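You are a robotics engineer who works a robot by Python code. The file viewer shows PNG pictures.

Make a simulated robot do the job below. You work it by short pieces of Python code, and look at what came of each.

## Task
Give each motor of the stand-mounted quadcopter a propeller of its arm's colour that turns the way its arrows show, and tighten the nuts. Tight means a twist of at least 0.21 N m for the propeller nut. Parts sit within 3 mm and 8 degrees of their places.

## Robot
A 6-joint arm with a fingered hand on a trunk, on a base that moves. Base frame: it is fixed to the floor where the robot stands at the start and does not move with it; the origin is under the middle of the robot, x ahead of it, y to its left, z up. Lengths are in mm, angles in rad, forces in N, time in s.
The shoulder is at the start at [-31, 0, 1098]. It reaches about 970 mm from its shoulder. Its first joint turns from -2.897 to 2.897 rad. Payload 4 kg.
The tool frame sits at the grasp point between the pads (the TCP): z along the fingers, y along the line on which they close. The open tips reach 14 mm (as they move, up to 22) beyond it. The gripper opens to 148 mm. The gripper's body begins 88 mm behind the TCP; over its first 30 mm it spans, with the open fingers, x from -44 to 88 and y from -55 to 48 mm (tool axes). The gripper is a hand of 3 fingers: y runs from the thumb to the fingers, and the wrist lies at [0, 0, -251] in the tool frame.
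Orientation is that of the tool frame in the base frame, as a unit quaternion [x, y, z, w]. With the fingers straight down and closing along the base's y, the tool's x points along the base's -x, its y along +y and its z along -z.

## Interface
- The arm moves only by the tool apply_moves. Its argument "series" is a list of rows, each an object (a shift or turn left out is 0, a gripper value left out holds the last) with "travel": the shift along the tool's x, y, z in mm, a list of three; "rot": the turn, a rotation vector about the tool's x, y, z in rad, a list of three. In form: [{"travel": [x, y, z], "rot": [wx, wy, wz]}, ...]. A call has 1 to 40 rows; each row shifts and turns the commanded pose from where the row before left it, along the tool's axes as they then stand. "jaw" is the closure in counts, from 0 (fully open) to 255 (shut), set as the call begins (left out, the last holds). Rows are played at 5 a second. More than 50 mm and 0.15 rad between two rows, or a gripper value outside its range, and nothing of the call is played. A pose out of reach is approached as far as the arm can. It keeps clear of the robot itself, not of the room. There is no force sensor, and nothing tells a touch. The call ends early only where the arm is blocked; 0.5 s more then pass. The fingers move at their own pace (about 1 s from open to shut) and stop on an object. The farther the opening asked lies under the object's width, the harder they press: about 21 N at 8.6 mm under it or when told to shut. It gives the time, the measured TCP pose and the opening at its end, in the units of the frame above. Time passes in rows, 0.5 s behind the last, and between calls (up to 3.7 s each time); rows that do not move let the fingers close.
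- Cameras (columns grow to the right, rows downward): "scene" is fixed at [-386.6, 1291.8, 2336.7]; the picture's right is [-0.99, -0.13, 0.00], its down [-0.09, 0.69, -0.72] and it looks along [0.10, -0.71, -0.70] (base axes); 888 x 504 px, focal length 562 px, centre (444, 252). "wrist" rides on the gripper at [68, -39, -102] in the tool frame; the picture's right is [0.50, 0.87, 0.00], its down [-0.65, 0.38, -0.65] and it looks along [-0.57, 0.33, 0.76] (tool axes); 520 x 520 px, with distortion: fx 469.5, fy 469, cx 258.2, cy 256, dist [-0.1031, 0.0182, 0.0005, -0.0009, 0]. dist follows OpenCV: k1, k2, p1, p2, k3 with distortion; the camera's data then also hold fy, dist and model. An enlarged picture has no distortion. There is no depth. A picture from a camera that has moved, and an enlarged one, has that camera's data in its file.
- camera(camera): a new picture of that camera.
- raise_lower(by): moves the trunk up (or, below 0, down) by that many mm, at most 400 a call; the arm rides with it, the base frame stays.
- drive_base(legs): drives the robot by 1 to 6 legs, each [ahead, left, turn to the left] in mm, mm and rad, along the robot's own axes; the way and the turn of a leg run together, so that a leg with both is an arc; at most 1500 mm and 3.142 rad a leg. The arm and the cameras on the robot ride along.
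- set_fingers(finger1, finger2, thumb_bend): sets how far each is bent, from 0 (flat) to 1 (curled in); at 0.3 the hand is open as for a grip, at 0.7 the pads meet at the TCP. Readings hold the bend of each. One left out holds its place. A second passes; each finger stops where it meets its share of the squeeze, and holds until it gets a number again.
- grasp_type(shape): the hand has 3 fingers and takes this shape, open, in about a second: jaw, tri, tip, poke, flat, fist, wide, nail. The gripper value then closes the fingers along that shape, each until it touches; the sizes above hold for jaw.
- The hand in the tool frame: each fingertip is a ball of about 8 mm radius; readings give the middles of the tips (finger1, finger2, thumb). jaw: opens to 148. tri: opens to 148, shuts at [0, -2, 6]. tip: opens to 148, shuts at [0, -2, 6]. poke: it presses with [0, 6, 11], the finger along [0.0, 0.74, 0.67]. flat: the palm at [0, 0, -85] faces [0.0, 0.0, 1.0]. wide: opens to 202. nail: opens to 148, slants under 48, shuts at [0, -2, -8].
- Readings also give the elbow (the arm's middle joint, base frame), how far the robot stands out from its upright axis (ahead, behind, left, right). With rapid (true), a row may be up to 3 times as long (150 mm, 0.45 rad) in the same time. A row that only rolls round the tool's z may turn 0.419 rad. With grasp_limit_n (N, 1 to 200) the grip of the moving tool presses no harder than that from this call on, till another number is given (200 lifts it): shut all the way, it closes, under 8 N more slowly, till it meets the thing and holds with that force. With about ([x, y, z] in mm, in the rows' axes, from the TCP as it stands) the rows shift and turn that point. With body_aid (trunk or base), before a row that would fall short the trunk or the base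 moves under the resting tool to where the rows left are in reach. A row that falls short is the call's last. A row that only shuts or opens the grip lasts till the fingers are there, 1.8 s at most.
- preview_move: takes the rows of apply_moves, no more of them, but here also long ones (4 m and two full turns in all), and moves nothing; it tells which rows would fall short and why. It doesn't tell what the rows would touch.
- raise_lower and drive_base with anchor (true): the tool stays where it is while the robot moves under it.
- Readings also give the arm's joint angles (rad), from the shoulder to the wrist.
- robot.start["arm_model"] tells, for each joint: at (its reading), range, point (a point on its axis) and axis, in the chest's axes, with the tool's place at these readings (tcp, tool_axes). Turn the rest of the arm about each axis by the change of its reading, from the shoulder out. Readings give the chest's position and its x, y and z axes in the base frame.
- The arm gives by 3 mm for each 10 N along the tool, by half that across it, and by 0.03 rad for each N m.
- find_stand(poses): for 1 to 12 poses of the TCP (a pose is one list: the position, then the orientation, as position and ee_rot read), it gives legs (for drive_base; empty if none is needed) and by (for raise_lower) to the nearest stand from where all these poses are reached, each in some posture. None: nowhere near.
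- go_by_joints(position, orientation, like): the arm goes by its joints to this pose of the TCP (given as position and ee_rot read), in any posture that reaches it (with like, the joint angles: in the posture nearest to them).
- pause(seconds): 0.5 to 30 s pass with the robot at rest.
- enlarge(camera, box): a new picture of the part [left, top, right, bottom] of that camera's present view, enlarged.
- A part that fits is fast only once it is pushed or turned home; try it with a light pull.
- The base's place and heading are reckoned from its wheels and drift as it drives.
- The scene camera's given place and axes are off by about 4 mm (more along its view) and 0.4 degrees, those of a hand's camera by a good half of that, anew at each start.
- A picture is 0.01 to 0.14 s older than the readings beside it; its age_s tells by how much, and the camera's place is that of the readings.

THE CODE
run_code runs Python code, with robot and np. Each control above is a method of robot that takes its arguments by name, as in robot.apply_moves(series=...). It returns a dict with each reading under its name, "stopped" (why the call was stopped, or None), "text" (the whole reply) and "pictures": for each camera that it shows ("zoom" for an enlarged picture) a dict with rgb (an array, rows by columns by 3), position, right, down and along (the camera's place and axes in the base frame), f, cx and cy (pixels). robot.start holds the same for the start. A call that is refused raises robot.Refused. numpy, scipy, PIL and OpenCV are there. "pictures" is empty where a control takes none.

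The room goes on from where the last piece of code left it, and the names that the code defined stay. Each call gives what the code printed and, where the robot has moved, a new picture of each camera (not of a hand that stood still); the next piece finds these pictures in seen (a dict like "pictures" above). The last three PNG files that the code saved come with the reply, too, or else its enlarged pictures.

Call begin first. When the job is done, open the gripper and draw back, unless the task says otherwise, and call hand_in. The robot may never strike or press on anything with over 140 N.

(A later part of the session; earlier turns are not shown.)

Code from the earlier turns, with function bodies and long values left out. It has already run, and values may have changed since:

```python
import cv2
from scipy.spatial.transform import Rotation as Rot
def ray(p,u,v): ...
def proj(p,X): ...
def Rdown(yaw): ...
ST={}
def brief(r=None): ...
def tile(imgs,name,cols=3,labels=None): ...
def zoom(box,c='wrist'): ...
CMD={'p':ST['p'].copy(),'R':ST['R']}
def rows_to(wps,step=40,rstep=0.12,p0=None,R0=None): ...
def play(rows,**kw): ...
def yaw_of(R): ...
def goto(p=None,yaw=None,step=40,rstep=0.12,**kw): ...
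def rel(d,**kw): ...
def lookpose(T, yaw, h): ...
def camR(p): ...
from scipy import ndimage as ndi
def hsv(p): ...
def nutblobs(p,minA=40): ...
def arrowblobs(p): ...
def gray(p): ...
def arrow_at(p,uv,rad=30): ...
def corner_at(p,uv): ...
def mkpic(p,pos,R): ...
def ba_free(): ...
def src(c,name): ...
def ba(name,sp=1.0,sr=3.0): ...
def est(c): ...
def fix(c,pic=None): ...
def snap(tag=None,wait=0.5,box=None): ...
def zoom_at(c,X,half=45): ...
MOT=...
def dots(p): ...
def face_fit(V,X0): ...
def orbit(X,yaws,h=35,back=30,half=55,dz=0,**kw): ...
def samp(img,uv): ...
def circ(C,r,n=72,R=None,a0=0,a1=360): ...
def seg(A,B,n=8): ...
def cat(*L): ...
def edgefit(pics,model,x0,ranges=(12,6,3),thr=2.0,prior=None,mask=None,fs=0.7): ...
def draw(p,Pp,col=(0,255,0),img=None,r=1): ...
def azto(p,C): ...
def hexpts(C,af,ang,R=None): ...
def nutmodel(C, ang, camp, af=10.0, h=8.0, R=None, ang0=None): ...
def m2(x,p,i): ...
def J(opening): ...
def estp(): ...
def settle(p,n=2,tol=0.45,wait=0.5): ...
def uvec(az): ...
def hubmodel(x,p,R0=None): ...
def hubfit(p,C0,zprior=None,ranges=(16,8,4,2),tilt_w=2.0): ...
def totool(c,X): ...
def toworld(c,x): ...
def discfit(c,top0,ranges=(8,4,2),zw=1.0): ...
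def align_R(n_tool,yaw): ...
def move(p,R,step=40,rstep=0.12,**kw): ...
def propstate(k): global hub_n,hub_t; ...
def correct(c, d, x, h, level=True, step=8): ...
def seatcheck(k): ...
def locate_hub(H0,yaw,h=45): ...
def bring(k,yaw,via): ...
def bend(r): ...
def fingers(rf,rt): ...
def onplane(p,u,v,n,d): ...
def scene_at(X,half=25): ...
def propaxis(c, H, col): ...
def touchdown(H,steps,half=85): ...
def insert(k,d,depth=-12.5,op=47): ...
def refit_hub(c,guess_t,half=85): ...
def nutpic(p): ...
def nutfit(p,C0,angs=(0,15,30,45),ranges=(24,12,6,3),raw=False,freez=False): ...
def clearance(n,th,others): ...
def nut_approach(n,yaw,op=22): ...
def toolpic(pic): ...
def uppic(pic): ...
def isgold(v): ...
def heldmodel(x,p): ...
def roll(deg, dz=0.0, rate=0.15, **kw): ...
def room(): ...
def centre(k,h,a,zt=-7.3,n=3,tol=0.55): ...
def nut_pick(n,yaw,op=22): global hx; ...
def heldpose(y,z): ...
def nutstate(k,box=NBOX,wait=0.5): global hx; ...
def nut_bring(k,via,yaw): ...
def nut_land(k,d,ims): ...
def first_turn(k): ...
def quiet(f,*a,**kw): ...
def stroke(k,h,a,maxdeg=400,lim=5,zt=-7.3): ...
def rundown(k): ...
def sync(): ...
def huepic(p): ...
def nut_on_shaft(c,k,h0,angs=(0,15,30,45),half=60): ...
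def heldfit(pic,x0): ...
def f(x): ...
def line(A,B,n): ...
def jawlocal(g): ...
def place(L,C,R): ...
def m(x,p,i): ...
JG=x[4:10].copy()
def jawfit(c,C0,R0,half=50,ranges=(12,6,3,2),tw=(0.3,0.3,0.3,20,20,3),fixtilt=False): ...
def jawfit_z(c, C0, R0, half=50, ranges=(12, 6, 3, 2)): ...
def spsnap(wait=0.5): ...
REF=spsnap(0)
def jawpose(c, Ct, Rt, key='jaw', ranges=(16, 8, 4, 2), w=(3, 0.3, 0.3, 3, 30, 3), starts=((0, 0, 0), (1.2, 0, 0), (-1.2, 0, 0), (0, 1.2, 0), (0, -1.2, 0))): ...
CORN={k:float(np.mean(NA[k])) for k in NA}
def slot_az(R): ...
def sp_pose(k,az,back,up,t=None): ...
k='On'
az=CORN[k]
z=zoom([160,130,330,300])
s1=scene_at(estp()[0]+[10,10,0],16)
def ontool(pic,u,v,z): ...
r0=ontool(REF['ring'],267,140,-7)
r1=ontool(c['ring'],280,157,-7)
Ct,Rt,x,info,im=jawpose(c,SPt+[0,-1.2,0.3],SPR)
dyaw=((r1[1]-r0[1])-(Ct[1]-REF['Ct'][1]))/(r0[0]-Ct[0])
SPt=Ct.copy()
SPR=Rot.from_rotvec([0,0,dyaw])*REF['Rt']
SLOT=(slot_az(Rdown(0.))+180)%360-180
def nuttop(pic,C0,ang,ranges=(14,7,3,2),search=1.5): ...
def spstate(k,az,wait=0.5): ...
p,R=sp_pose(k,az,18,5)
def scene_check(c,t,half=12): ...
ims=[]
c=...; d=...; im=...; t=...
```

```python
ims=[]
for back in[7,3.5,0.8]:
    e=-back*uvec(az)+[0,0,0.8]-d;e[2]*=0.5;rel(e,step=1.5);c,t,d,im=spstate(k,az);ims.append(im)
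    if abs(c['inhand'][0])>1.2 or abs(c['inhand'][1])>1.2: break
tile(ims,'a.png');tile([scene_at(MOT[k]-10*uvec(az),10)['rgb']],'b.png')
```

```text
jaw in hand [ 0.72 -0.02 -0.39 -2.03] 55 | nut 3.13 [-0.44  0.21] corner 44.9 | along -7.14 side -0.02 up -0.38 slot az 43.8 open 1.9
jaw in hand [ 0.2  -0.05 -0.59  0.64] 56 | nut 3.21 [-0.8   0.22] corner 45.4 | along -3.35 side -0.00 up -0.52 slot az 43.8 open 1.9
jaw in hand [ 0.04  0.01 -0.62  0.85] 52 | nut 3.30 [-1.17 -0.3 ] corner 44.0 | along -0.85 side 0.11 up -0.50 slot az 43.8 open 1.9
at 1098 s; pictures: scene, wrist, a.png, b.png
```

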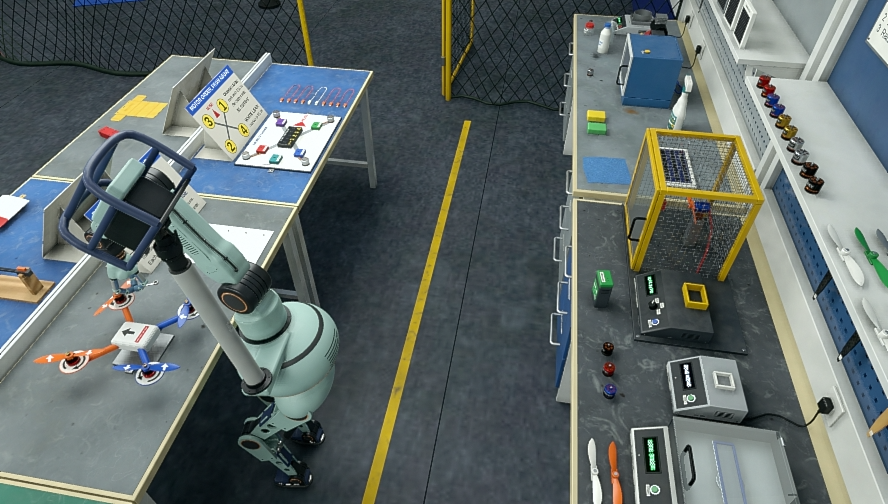

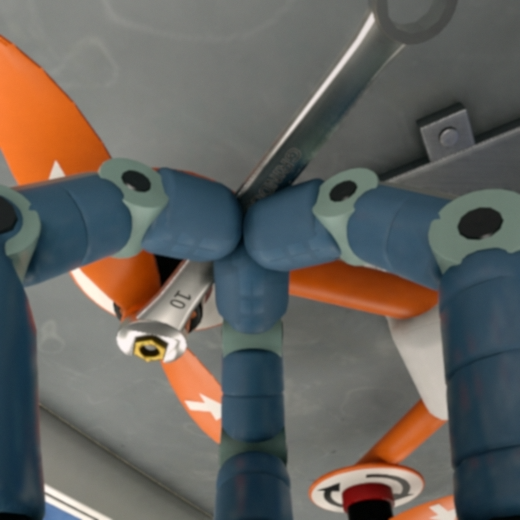

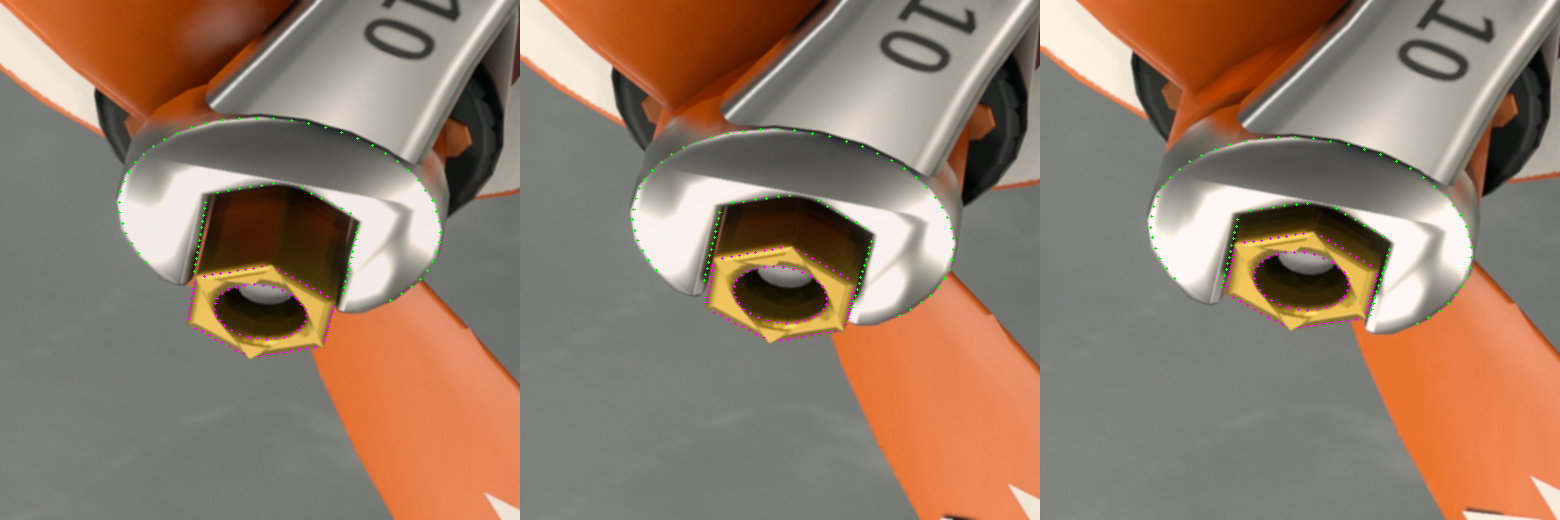

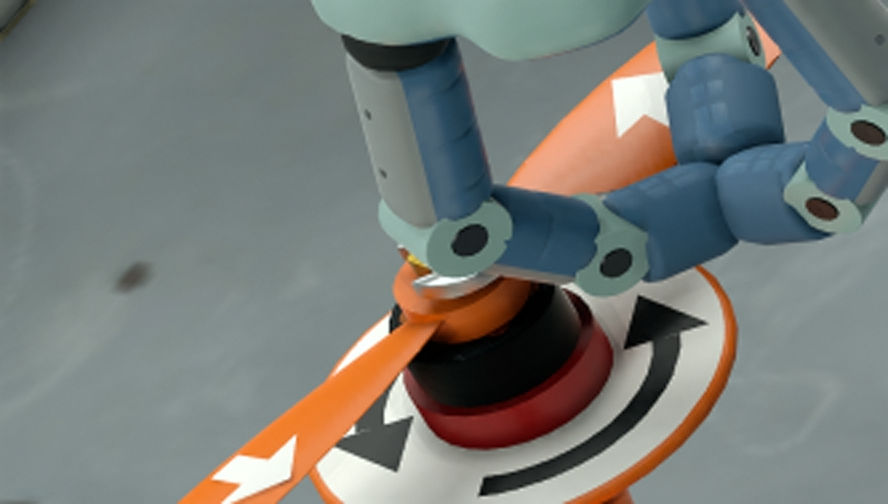

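```python
RBOX=[350,0,480,110]
def ringfit(pic,x0):
    p=toolpic(pic);best=None
    def mm(x,p,i): return cat(circ([x[0],x[1],-7.],x[2],40,a0=95,a1=300),circ([x[0],x[1],-7.],x[3],40,a0=95,a1=300))
    return p,mm
zr=zoom(RBOX);p,mm=ringfit(zr,None)
xr,info=edgefit([p],mm,[66.8,-1.8,8.7,5.7],ranges=(20,10,5,3),thr=1.0,fs=2);print(xr,info)
RR=xr[2:].copy();RING0=xr[:2].copy()
def ringpos(pic,x0):
    p,mm=ringfit(pic,None);best=None
    for dy in(0,-1.5,1.5):
        x,info=edgefit([p],lambda x,p,i:mm(np.r_[x,RR],p,i),x0+[0,dy],ranges=(14,7,4),thr=1.0,fs=2,prior=lambda x:np.array([(x[0]-x0[0])*1.0]))
        if best is None or info['n']-20*info['med']>best[1]['n']-20*best[1]['med']: best=(x,info)
    return best[0],draw(p,mm(np.r_[best[0],RR],p,0)[0])
TB=[120,160,240,280]
def shift(a,b,box):
    A=np.array(a['rgb']).astype(np.float32).mean(2)[box[1]:box[3],box[0]:box[2]];B=np.array(b['rgb']).astype(np.float32).mean(2)[box[1]:box[3],box[0]:box[2]]
    W=np.eye(2,3,dtype=np.float32)
    try: cv2.findTransformECC(A,B,W,cv2.MOTION_TRANSLATION,(3,100,1e-5),None,1)
    except Exception: return np.array([np.nan]*2)
    return W[:,2]
def begin_turn(k,c,t):
    global TS
    p,R=c['est'];CMD['p']=p.copy();CMD['R']=R
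    TS={'N':t.copy(),'p0':p.copy(),'R0':R,'th':0.,'c0':c,'ring':RING0.copy(),'jaw':SPt.copy(),'log':[],'ang':CORN[k],'ang0':CORN[k]}
def turn_step(k,deg,wait=0.6):
    n=max(1,int(np.ceil(abs(deg)/1.5)));wps=[]
    for i in range(1,n+1):
        Rz=Rot.from_euler('z',-(TS['th']+deg*i/n),degrees=True);wps.append((TS['N']+Rz.apply(TS['p0']-TS['N']),Rz*TS['R0']))
    if deg: play(rows_to(wps))
    TS['th']+=deg
    c=snap(wait=wait);c['jaw']=zoom_at(c,toworld(c,TS['jaw']),50);zr=zoom(RBOX)
    N,ang,sc_,Pp=nuttop(c['jaw'],MOT[k]+[-.5,0,2.3],TS['ang']-deg*0.5,search=1.0);ang=TS['ang']+(ang-TS['ang']+30)%60-30;TS['ang']=ang
    Ct,Rt,x,info,im=jawpose(c,TS['jaw'],SPR,ranges=(12,6,3,2));TS['jaw']=Ct
    rg,im2=ringpos(zr,TS['ring']);TS['ring']=rg
    twist=np.degrees(((rg[1]-RING0[1])-(Ct[1]-SPt[1]))/122);lat=(Ct[1]-SPt[1])+np.radians(twist)*55.3
    lagv=CMD['R'].inv().apply(c['est'][0]-CMD['p']);lagr=np.degrees((c['est'][1]*CMD['R'].inv()).as_rotvec()[2])
    th=shift(TS['c0']['pic'],c['pic'],[108,163,165,205]);f1=shift(TS['c0']['pic'],c['pic'],[318,172,372,210])
    nt=totool(c,N)
    print('th %5.1f nut %5.1f (%.2f) | twist %5.2f lat %5.2f jawz %5.2f roll %4.1f | arm lag %s %.2f | thumb px %s f1 %s | nut-jaw %s open %s'%(TS['th'],TS['ang0']-ang,sc_,twist,lat,Ct[2]-SPt[2],x[2],lagv,lagr,th,f1,(nt-Ct)[:2],ST['r']['opening']))
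    TS['log'].append((TS['th'],TS['ang0']-ang,twist,lat,*lagv,lagr,*th));TS['c']=c;TS['t']=N-[0,0,2.3]
    return draw(c['jaw'],Pp,(255,0,255),im),im2
begin_turn(k,c,t);A=[]
for dg in[0,3,3,3,3]: A.append(turn_step(k,dg))
tile([A[0][0],A[2][0],A[4][0],A[0][1],A[2][1],A[4][1]],'a.png')
```

```text
[66.1  -2.74  7.56  5.49] {'med': 0.5969029795543446, 'n': 61, 'inl': 48}
th   0.0 nut  -1.0 (3.20) | twist -0.01 lat  0.02 jawz  0.00 roll -0.5 | arm lag [0.22 0.18 0.16] -0.00 | thumb px [0.   0.01] f1 [0.02 0.02] | nut-jaw [-0.62  0.03] open 1.9
th   3.0 nut   0.9 (3.21) | twist  0.45 lat -0.16 jawz -0.05 roll -0.1 | arm lag [-0.38  0.73 -0.01] 0.23 | thumb px [-0.23 -0.23] f1 [-0.37  0.22] | nut-jaw [-0.7   0.24] open 1.9
th   6.0 nut   3.5 (3.16) | twist -0.53 lat -0.14 jawz -0.07 roll -0.0 | arm lag [-0.49 -0.68 -0.07] 0.17 | thumb px [-0.16 -0.14] f1 [-0.22 -0.46] | nut-jaw [-0.91  0.3 ] open 1.5
th   9.0 nut   7.1 (3.14) | twist -0.79 lat -0.12 jawz -0.04 roll -0.1 | arm lag [-0.26 -0.95  0.17] 0.12 | thumb px [-0.14 -0.1 ] f1 [-0.28 -0.54] | nut-jaw [-0.67  0.23] open 1.5
th  12.0 nut   9.8 (3.09) | twist -0.81 lat -0.15 jawz  0.29 roll  0.0 | arm lag [-0.53 -0.98 -0.26] 0.27 | thumb px [-0.31 -0.23] f1 [-0.62 -0.56] | nut-jaw [-1.03  0.28] open 1.4
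at 1104 s; pictures: scene, wrist, a.png
```

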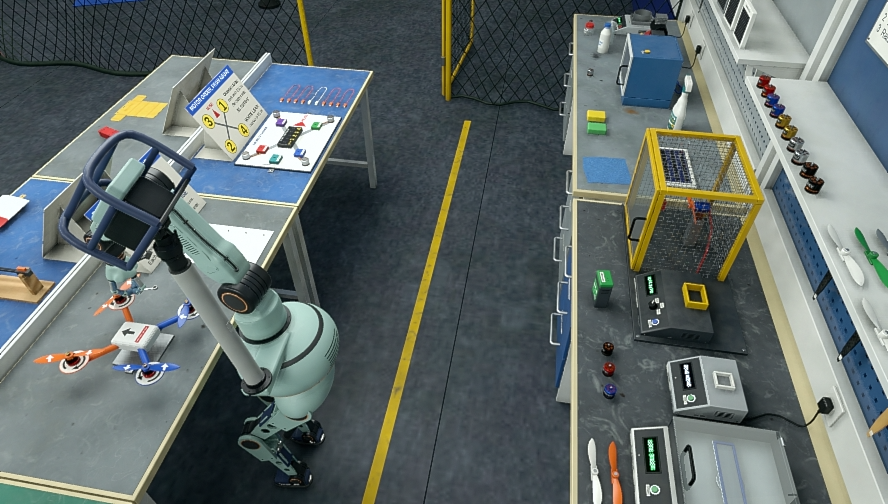

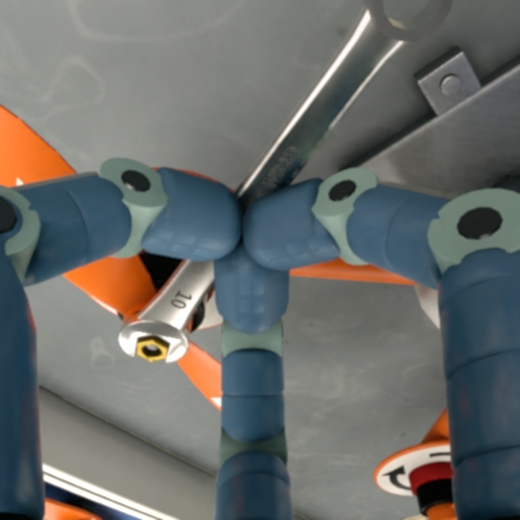

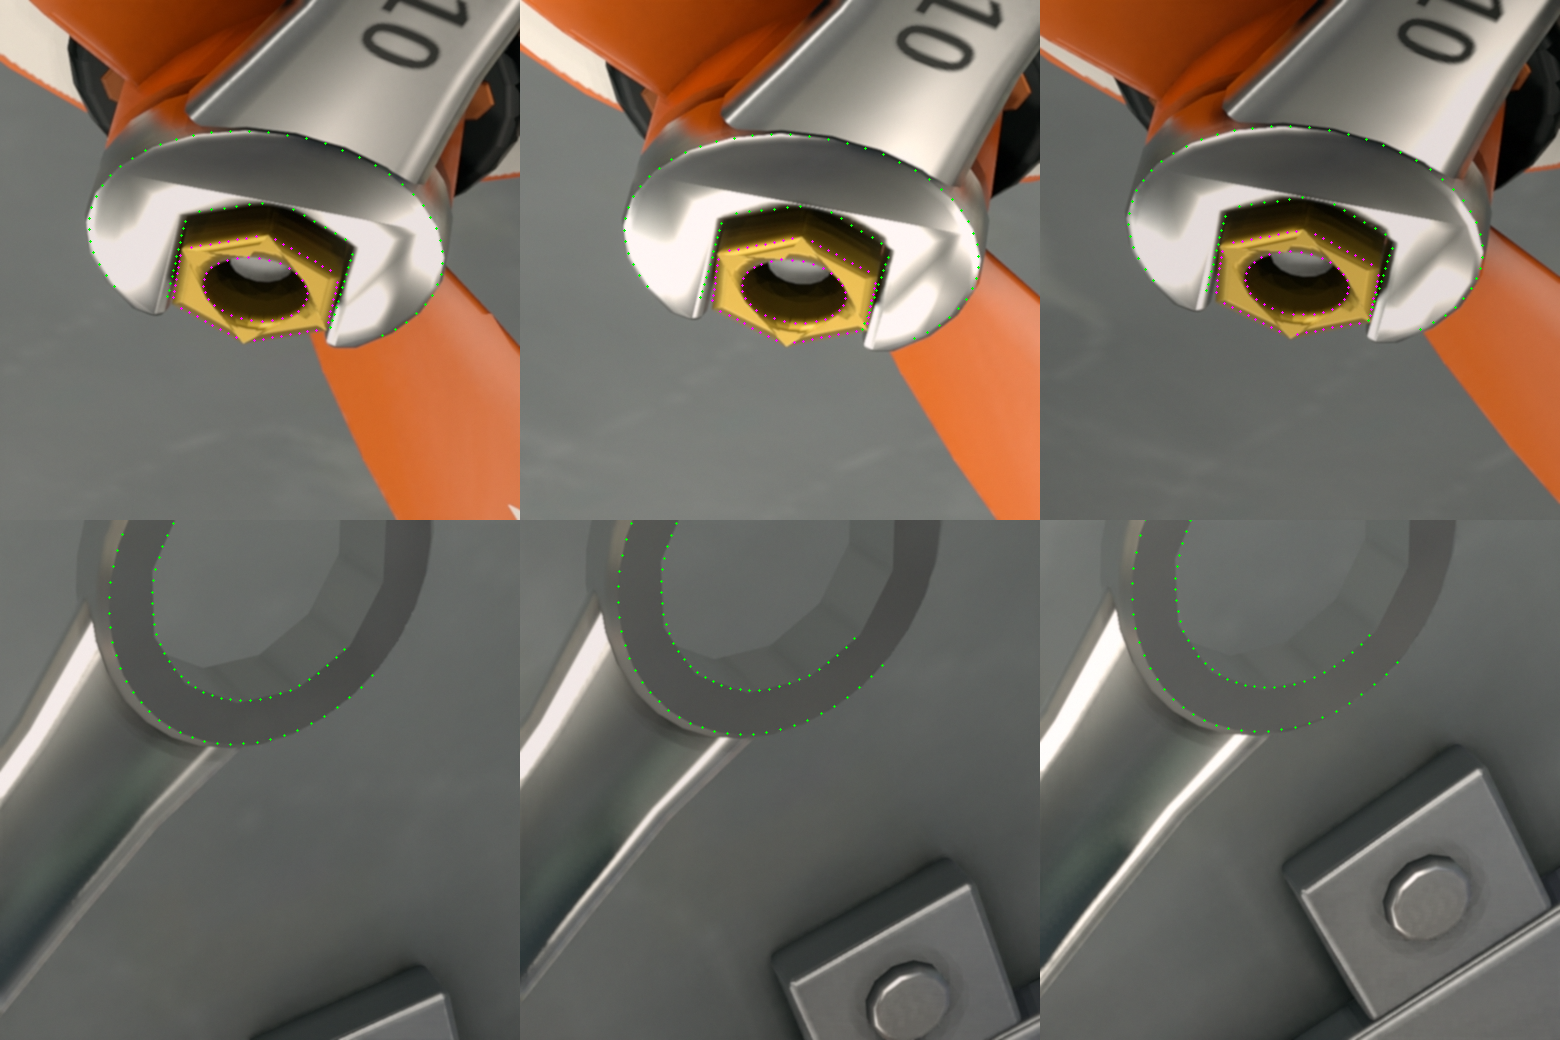

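```python
A=[]
for i in range(7):
    A.append(turn_step(k,3));L=TS['log'][-1]
    if L[0]-L[1]>6.0 or L[5]<-2.0 or abs(L[2])>3 or abs(L[3])>0.9: break
tile([A[0][0],A[len(A)//2][0],A[-1][0],A[0][1],A[len(A)//2][1],A[-1][1]],'a.png')
```

```text
th  15.0 nut  10.4 (3.12) | twist -1.35 lat -0.27 jawz  0.27 roll -0.2 | arm lag [-0.52 -1.16 -0.  ] 0.10 | thumb px [-0.53 -0.4 ] f1 [-0.94 -1.19] | nut-jaw [-0.66  0.16] open 1.4
th  18.0 nut  14.0 (3.11) | twist -0.99 lat -0.42 jawz  0.22 roll -0.4 | arm lag [-0.57 -0.76 -0.1 ] 0.08 | thumb px [-1.01 -0.63] f1 [-1.38 -1.12] | nut-jaw [-0.83  0.18] open 1.4
th  21.0 nut  17.9 (3.04) | twist -1.47 lat -0.48 jawz  0.16 roll -0.5 | arm lag [-1.2  -1.36 -0.64] 0.29 | thumb px [-1.07 -0.66] f1 [-1.59 -1.42] | nut-jaw [-1.45  0.41] open 1.4
th  24.0 nut  19.3 (3.06) | twist -2.09 lat -0.49 jawz  0.49 roll -0.4 | arm lag [-0.7  -1.47 -0.92] 0.13 | thumb px [-1.16 -0.61] f1 [-1.91 -1.89] | nut-jaw [-1.2   0.33] open 1.3
th  27.0 nut  22.5 (3.12) | twist -2.28 lat -0.61 jawz  0.34 roll -0.6 | arm lag [-0.56 -1.71 -0.29] 0.12 | thumb px [-1.66 -0.84] f1 [-2.24 -2.16] | nut-jaw [-0.67  0.17] open 1.4
th  30.0 nut  25.5 (3.11) | twist -1.57 lat -0.62 jawz  0.46 roll -0.6 | arm lag [-0.88 -0.53 -0.53] 0.11 | thumb px [-1.7  -0.82] f1 [-2.47 -1.65] | nut-jaw [-0.96  0.27] open 1.3
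th  33.0 nut  27.5 (3.09) | twist -2.50 lat -0.86 jawz  0.87 roll -0.6 | arm lag [-1.73 -1.89 -1.19] 0.21 | thumb px [-3.06 -1.47] f1 [-3.49 -2.6 ] | nut-jaw [-1.01  0.28] open 1.7
at 1114 s; pictures: scene, wrist, a.png
```

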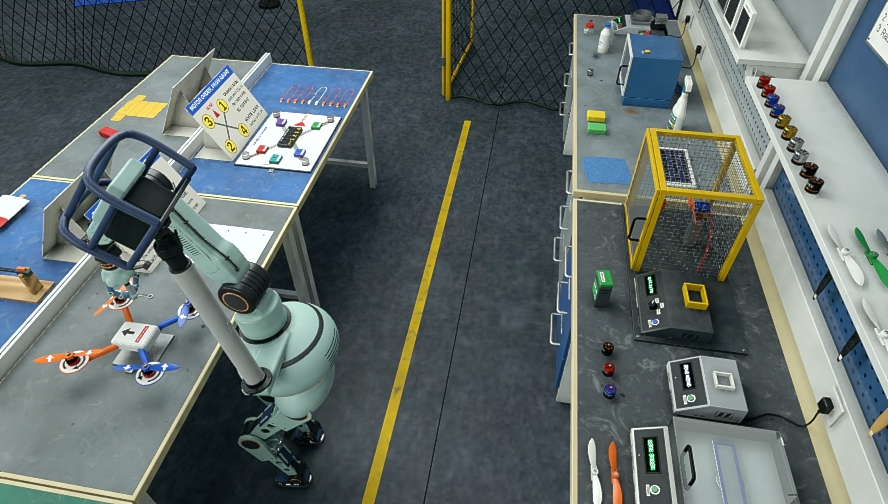

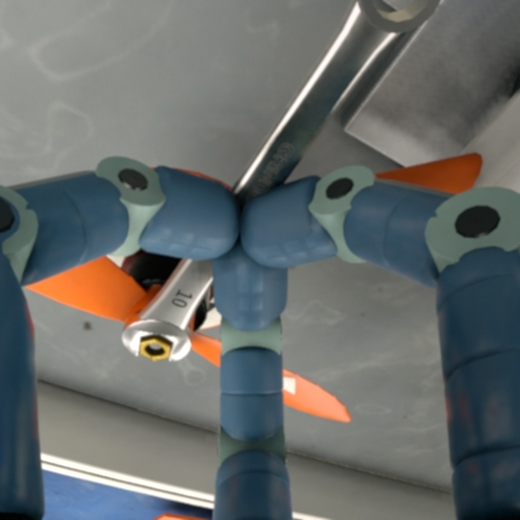

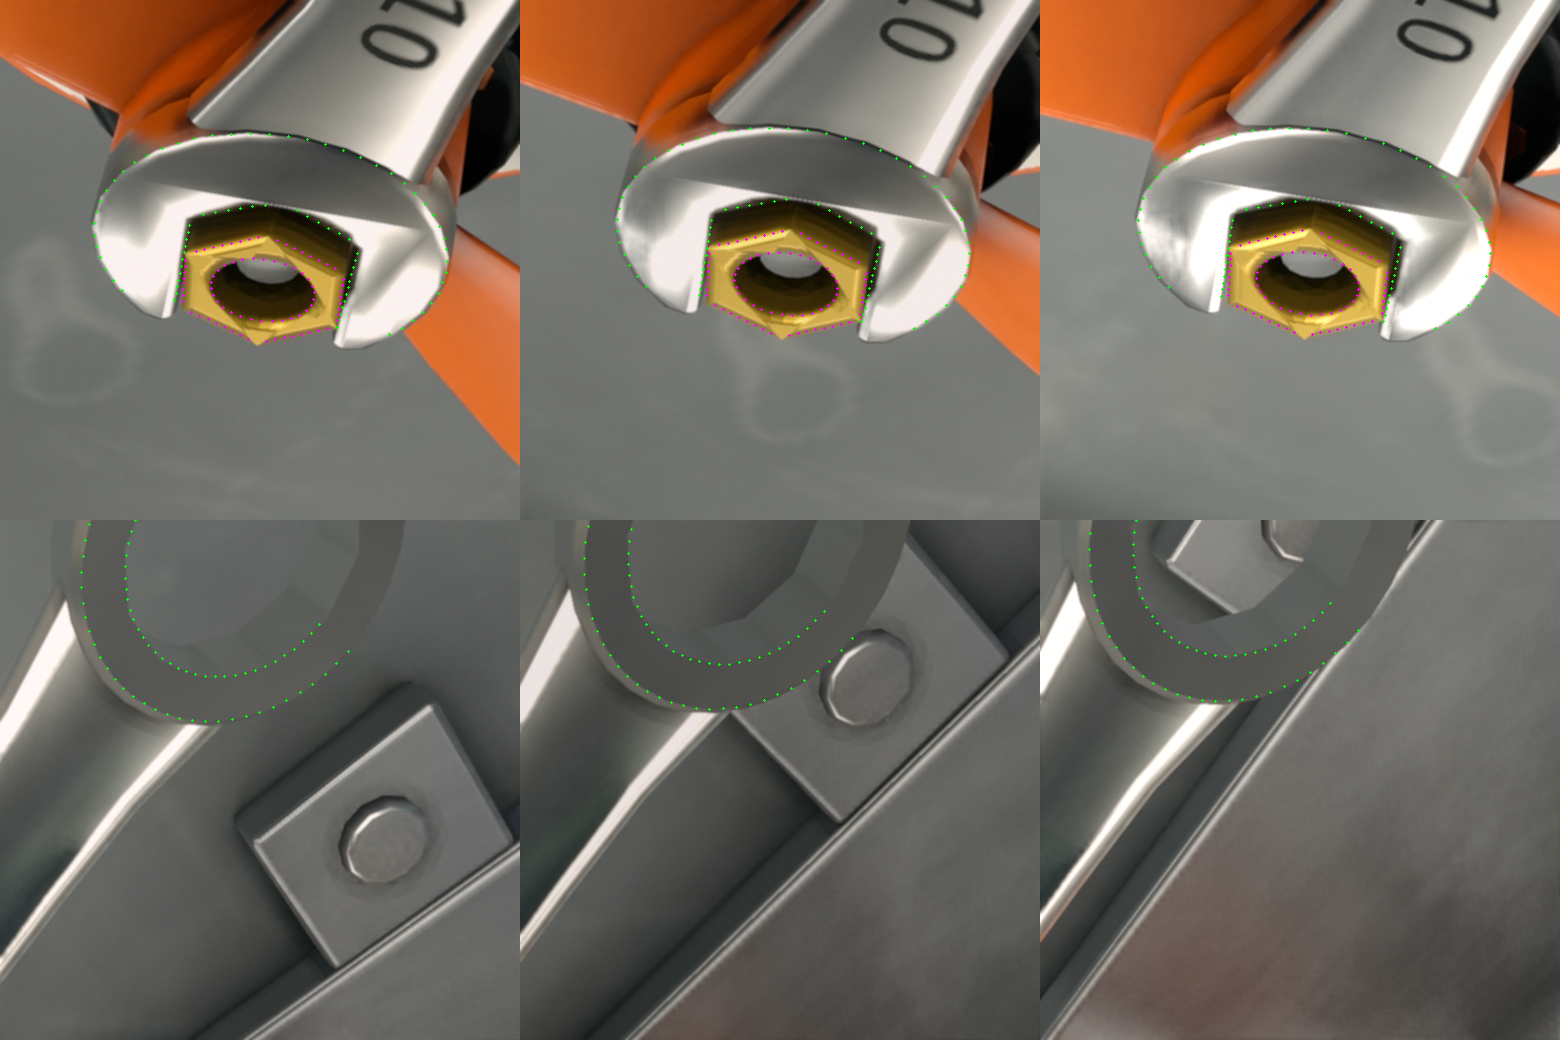

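```python
import inspect
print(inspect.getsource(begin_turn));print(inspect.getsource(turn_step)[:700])
ims=[]
for i in range(2):
    a,b=turn_step(k,3);ims+=[a,b]
tile(ims,'a.png',4)
```

```text
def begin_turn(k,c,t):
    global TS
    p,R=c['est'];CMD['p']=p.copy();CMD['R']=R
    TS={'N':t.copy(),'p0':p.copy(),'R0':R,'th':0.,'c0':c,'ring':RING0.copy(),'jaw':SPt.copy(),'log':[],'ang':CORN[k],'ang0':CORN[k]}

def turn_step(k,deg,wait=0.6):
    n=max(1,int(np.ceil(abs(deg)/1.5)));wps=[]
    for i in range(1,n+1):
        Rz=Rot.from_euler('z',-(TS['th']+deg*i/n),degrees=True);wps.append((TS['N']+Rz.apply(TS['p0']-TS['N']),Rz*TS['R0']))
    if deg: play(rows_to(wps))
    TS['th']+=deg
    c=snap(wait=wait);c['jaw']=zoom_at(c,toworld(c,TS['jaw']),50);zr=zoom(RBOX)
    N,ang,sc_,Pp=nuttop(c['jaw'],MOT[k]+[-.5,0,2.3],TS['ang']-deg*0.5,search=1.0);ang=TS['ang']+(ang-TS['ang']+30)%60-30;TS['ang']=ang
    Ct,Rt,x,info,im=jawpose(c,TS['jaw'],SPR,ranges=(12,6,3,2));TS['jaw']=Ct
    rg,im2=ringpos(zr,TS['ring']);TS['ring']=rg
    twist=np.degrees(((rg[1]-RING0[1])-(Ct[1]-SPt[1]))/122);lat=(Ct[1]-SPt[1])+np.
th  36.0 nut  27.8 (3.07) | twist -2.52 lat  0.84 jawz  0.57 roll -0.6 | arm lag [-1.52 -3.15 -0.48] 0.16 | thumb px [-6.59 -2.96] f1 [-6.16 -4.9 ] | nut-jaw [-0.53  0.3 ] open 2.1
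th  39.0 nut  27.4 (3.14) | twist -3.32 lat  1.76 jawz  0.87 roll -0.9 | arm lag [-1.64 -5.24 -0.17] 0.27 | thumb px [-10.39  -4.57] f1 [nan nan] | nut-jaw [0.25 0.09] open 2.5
at 1116 s; pictures: scene, wrist
```

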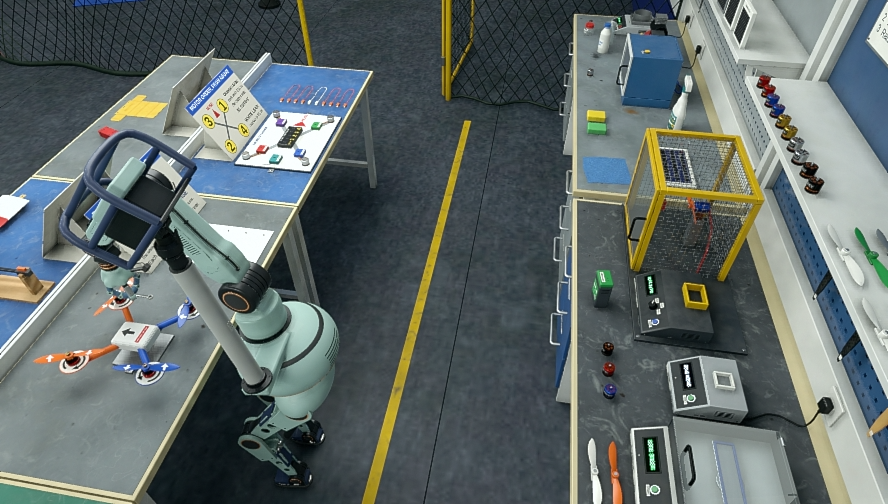

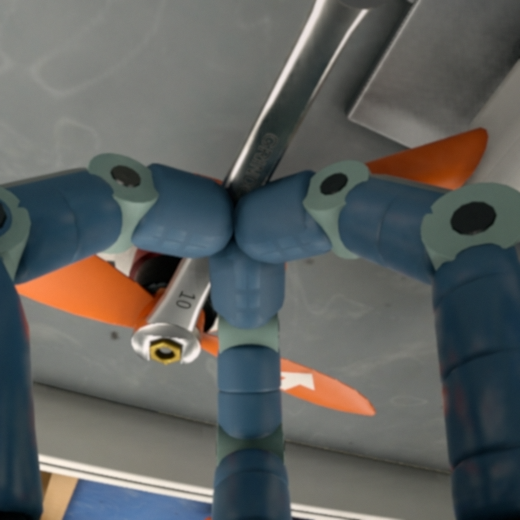

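```python
ims=[]
for d in(-4,-3,-2):
    a,b=turn_step(k,d);ims+=[a,b]
tile(ims,'a.png',4)
```

```text
th  35.0 nut  26.9 (3.05) | twist -2.83 lat  1.22 jawz  0.58 roll -7.0 | arm lag [-1.43 -1.96 -0.67] -0.03 | thumb px [-8.86 -3.86] f1 [-8.   -5.02] | nut-jaw [-0.93 -1.54] open 1.9
th  32.0 nut  27.3 (3.02) | twist -1.57 lat  0.85 jawz  0.72 roll  7.6 | arm lag [-1.52 -0.17 -1.03] -0.22 | thumb px [-5.3 -2.2] f1 [-5.97 -3.07] | nut-jaw [-1.77 -1.28] open 1.7
th  30.0 nut  27.3 (3.08) | twist -2.27 lat  0.20 jawz  0.42 roll 10.0 | arm lag [-0.75  1.8  -0.24] 0.02 | thumb px [-3.34 -1.43] f1 [-4.91 -1.93] | nut-jaw [-0.77 -2.86] open 1.0
at 1120 s; pictures: scene, wrist
```

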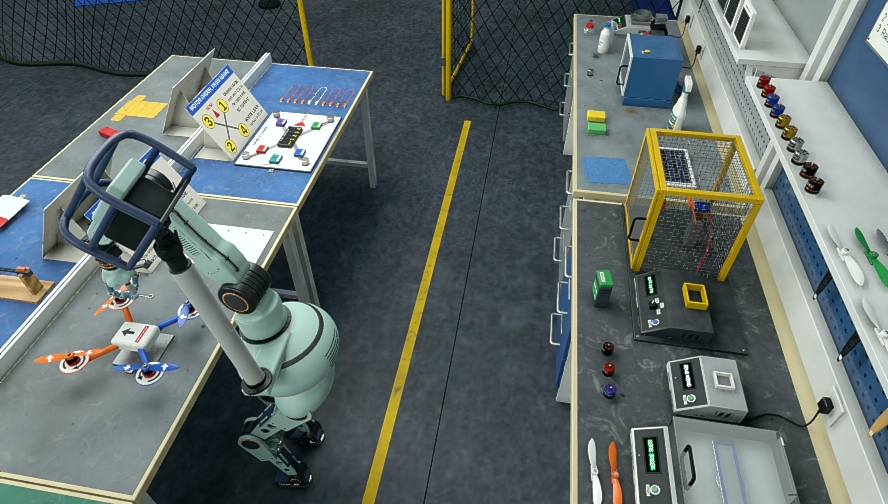

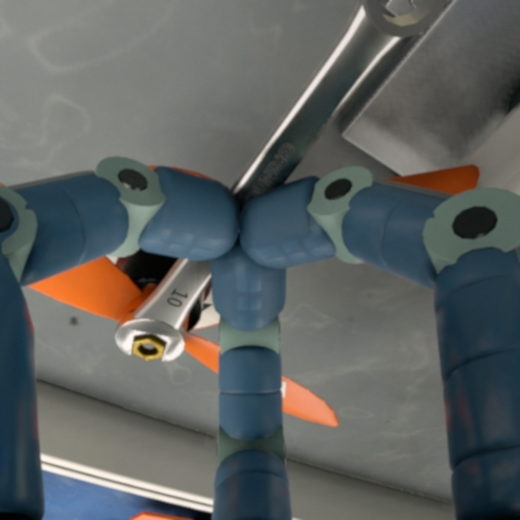

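```python
print(RBOX)
print([np.array(i).shape for i in ims])
c=snap(wait=0);zj=zoom_at(c,MOT[k],50)
tile([TS['c0']['pic']['rgb'] if isinstance(TS['c0']['pic'],dict) else TS['c0']['pic'],c['pic']['rgb'],zj['rgb']],'a.png',3)
print(c['est'][0],yaw_of(c['est'][1]),CMD['p'],yaw_of(CMD['R']))
```

```text
[350, 0, 480, 110]
[(520, 520, 3), (520, 520, 3), (520, 520, 3), (520, 520, 3), (520, 520, 3), (520, 520, 3)]
[808.42 211.76 941.1 ] 0.7002199912110494 [807.69 209.95 940.87] 0.6757333442686617
at 1120 s; pictures: a.png
```

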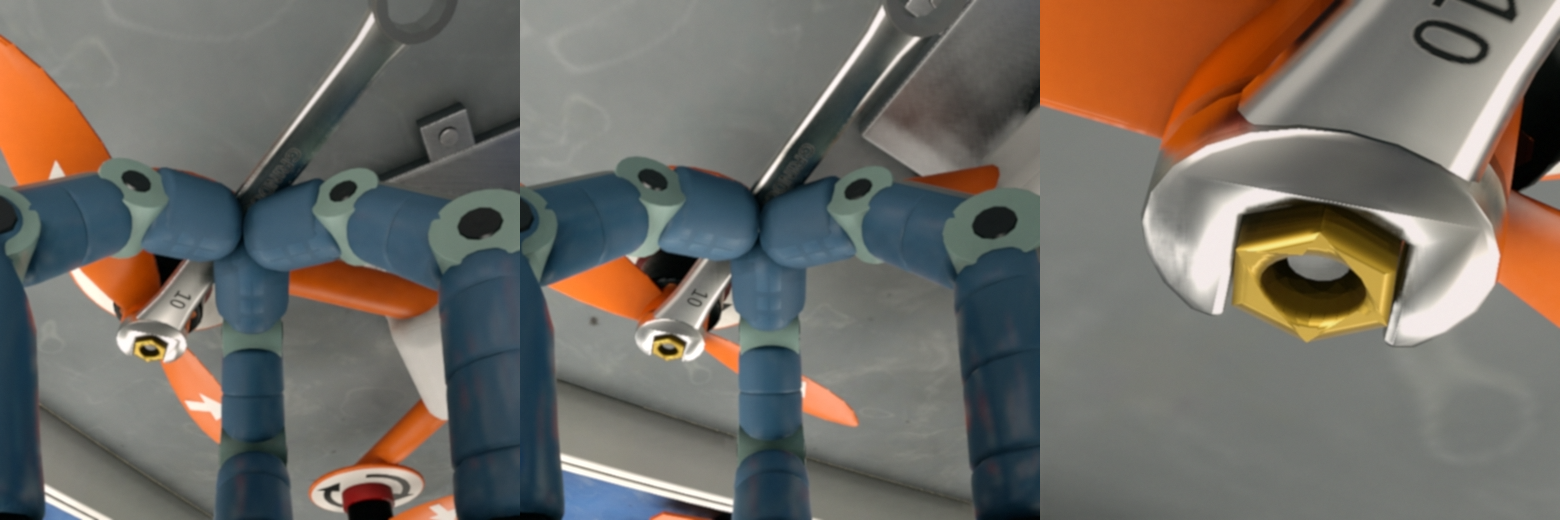

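```python
CORN['On']=16.7
az=16.7
rel(0.9*uvec(90)-3*uvec(az),step=1.5)
rel(-6*uvec(az),step=1.5)
c,t,d,im1=spstate(k,az)
rel(-9*uvec(az),step=2)
c,t,d,im2=spstate(k,az)
tile([im1,im2,c['pic']['rgb']],'a.png',3)
```

```text
jaw in hand [-1.27  0.41 -0.24 -0.06] 56 | nut 3.09 [0.58 0.59] corner 17.9 | along -10.13 side 0.44 up -0.09 slot az 13.9 open 0.4
jaw in hand [-0.66  0.39 -0.63 -0.46] 62 | nut 3.15 [-0.73  0.34] corner 16.6 | along -18.47 side 0.64 up -1.30 slot az 13.9 open 0.3
at 1124 s; pictures: scene, wrist, a.png
```

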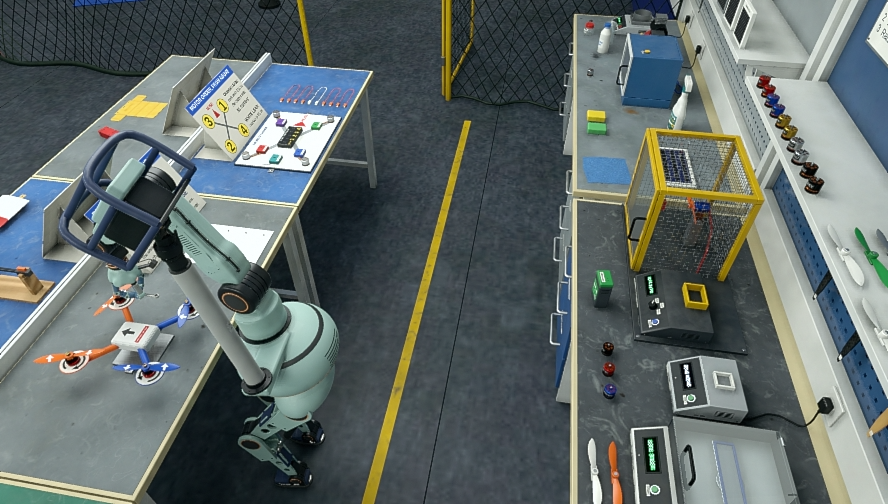

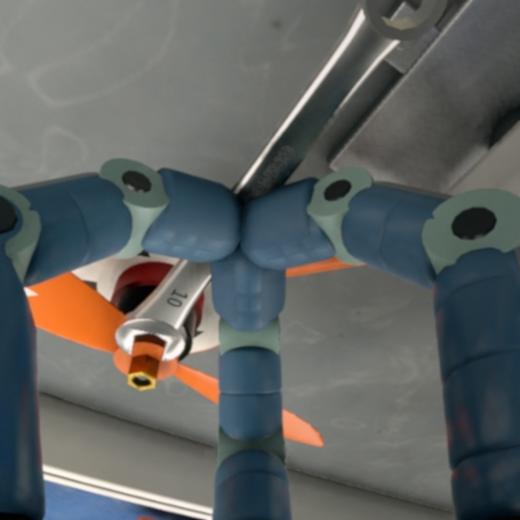

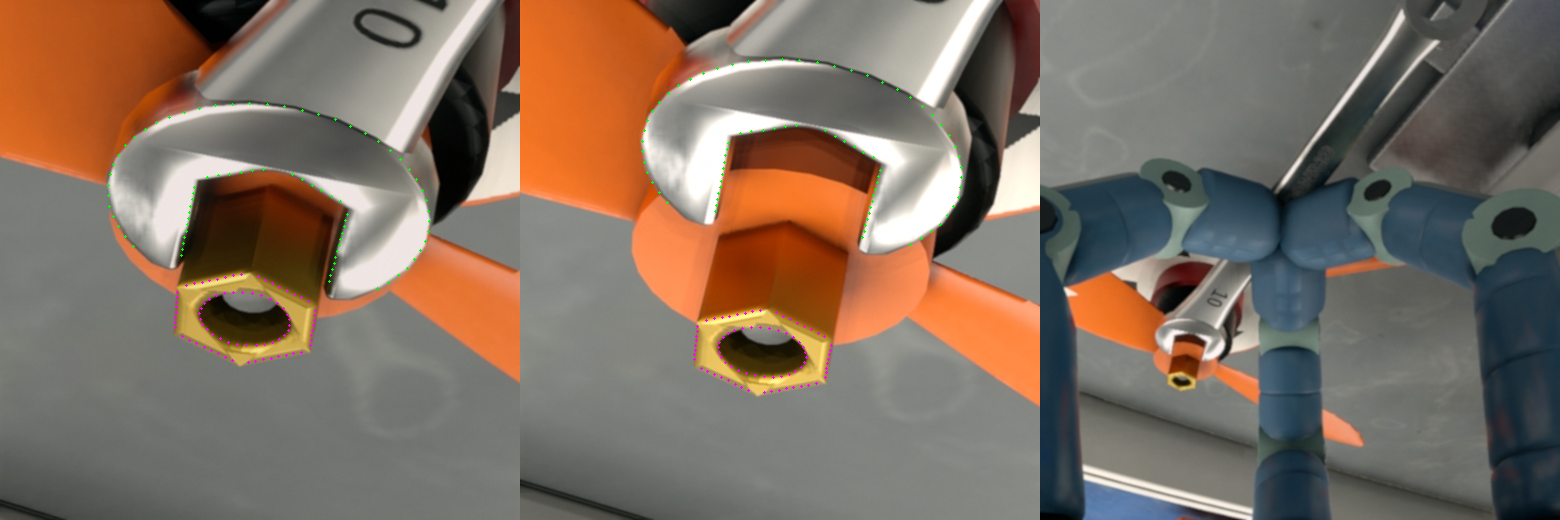

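```python
rel([0,0,8],step=4);rel([0,0,45],step=15)
c=snap(wait=0.5);c['jaw']=zoom_at(c,toworld(c,SPt),50);zr=zoom(RBOX)
Ct,Rt,x,info,im=jawpose(c,SPt,SPR,ranges=(12,6,3,2))
rg,im2=ringpos(zr,RING0)
print(Ct,SPt,x,info,rg,RING0,ST['r']['opening'],SLOT)
print(RR)
zf=zoom([150,130,370,350])
tile([im,im2,zf['rgb']],'a.png',3)
print(ST['r'].get('fingertips'),{k_:v for k_,v in ST['r'].items() if k_ not in('text','pictures')})
```

```text
[-55.31  -7.53  -3.65] [-55.31  -6.94  -4.17] [-0.6   0.52 -0.21 -0.18] {'med': 0.578441920034099, 'n': 68, 'inl': 56} [65.65 -4.9 ] [66.1  -2.74] 0.3 13.115772664536308
[7.56 5.49]
[[5.0, 2.2, -8.3], [-6.4, 0.6, -8.2], [0.3, -13.6, -7.3]] {'stopped': None, 'time_s': 1126.3, 'position': [792.2, 206.2, 995.3], 'ee_rot': [-0.007, 1.0, -0.001, -0.001], 'opening': 0.3, 'shape': 'nail', 'bend': [0.75, 0.75, 0.61], 'fingertips': [[5.0, 2.2, -8.3], [-6.4, 0.6, -8.2], [0.3, -13.6, -7.3]], 'joint angles': [0.134, 0.154, 0.0, 1.976, 0.024, 0.859, -1.724], 'elbow': [511.2, 246.1, 1447.9], 'trunk travel left (down, up)': [-250.0, 67.0], 'robot x, y, heading': [387.7, 258.6, 0.006], 'stands out': [459.0, 293.0, 331.0, 260.0], 'chest position': [329.7, 258.2, 1103.0], 'chest axes': [[0.988, 0.0099, -0.1542], [-0.01, 0.9999, 0.0], [0.1542, 0.0015, 0.988]]}
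at 1126 s; pictures: scene, wrist, a.png
```

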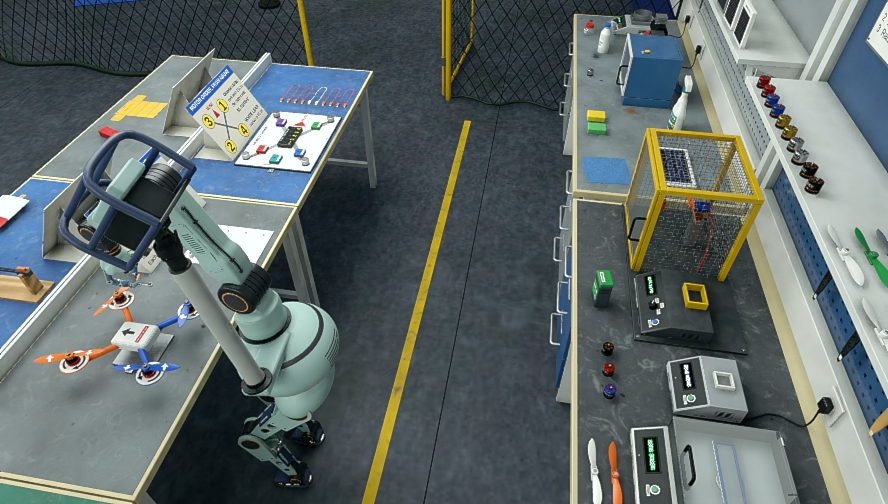

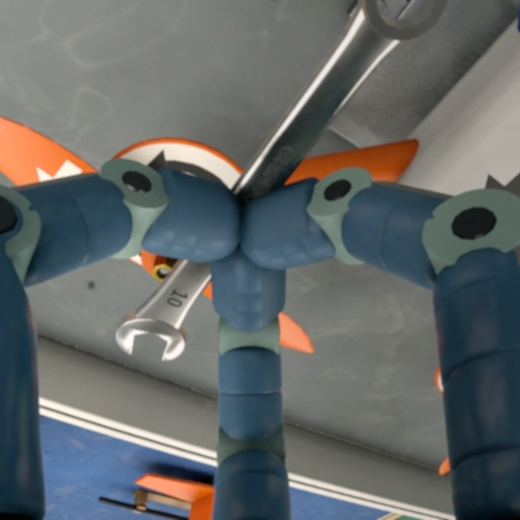

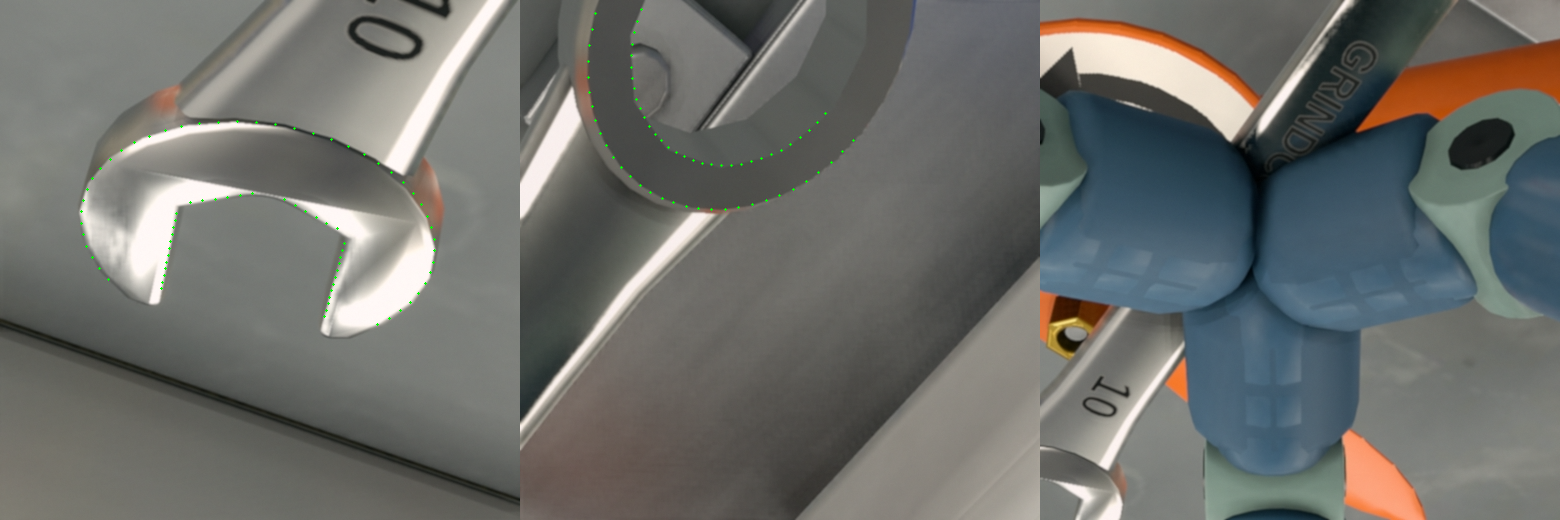

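```python
def upd_inhand(Ct,rg):
    global SPt,SPR,RING0,SLOT
    tw=((rg[1]-RING0[1])-(Ct[1]-SPt[1]))/122
    SPR=Rot.from_rotvec([0,0,tw])*SPR;SPt=Ct.copy();RING0=rg.copy();SLOT=slot_az(Rdown(0.))
    print('twist',np.degrees(tw),'SLOT',SLOT,SPt)
upd_inhand(Ct,rg)
sync()
k='Of';az=CORN[k]-60
p,R=sp_pose(k,az,17,50);print(p,az-SLOT)
goto([p[0],p[1],1003],az-SLOT,step=20,rstep=0.08);goto(p,az-SLOT,step=10);robot.pause(seconds=0.5);sync()
c,t,d,im1=spstate(k,az)
tile([im1,c['pic']['rgb']],'a.png',3);print(ST['r']['joint angles'])
```

```text
twist -0.7336285618609498 SLOT 13.849401226397259 [-55.31  -7.53  -3.65]
[849.72 521.55 991.84] -67.25956851260351
jaw in hand [-0.15  0.08 -1.14 -0.02] 50 | nut 1.62 [ 0.44 -0.81] corner 10.2 | along -17.56 side -1.15 up 49.90 slot az -53.5 open 0.3
[-0.506, 0.457, 0.0, 1.515, -0.086, 1.04, 0.161]
at 1132 s; pictures: scene, wrist, a.png
```

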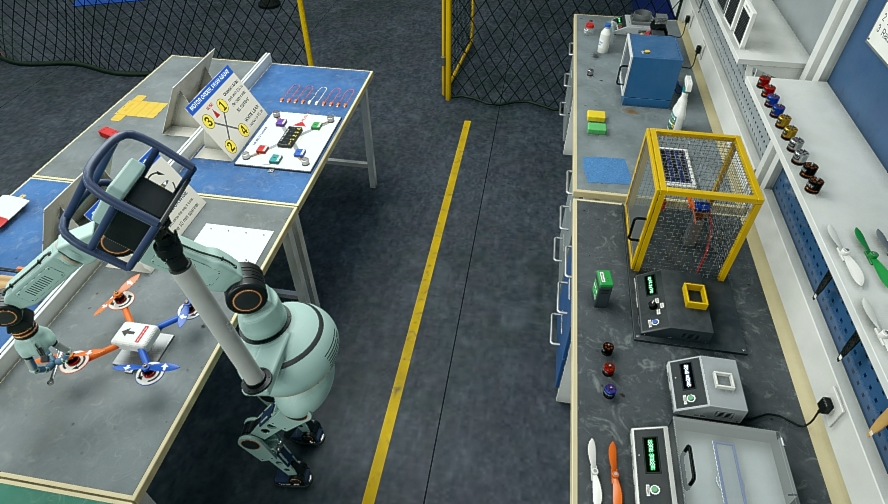

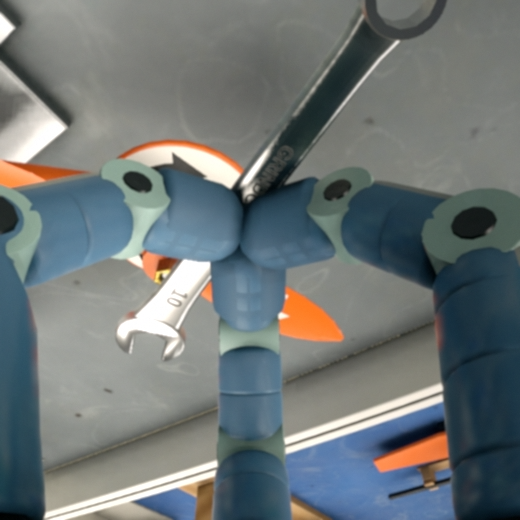

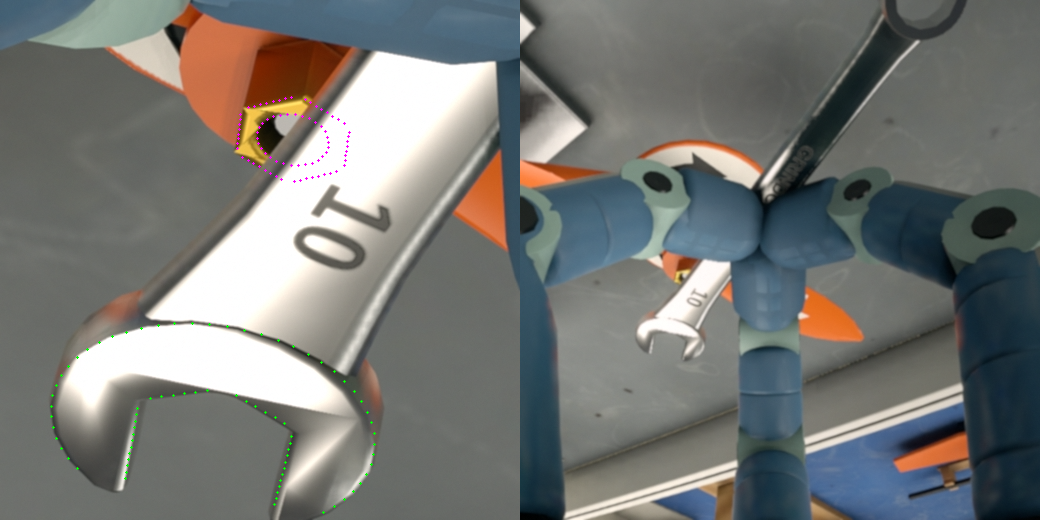

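```python
move(*sp_pose(k,az,18,5),step=4)
c,t,d,im1=spstate(k,az)
rel(-18*uvec(az)+[0,0,0.8]-d,step=1.5)
c,t,d,im2=spstate(k,az)
rel(-14*uvec(az)+[0,0,0.8]-d,step=1.5)
c,t,d,im3=spstate(k,az)
tile([im1,im2,im3],'a.png',3)
```

```text
jaw in hand [-0.16  0.07 -1.37  0.23] 52 | nut 3.20 [-0.14  0.79] corner 7.2 | along -17.03 side 0.77 up 4.66 slot az -53.5 open 0.3
jaw in hand [-0.17  0.03 -1.55  0.15] 52 | nut 3.20 [ 0.55 -0.24] corner 6.4 | along -19.00 side 0.67 up 0.35 slot az -53.4 open 0.2
jaw in hand [-0.17  0.04 -1.55  0.46] 49 | nut 3.16 [ 0.54 -0.28] corner 6.8 | along -13.81 side -0.86 up -0.19 slot az -53.5 open 0.2
at 1138 s; pictures: scene, wrist, a.png
```

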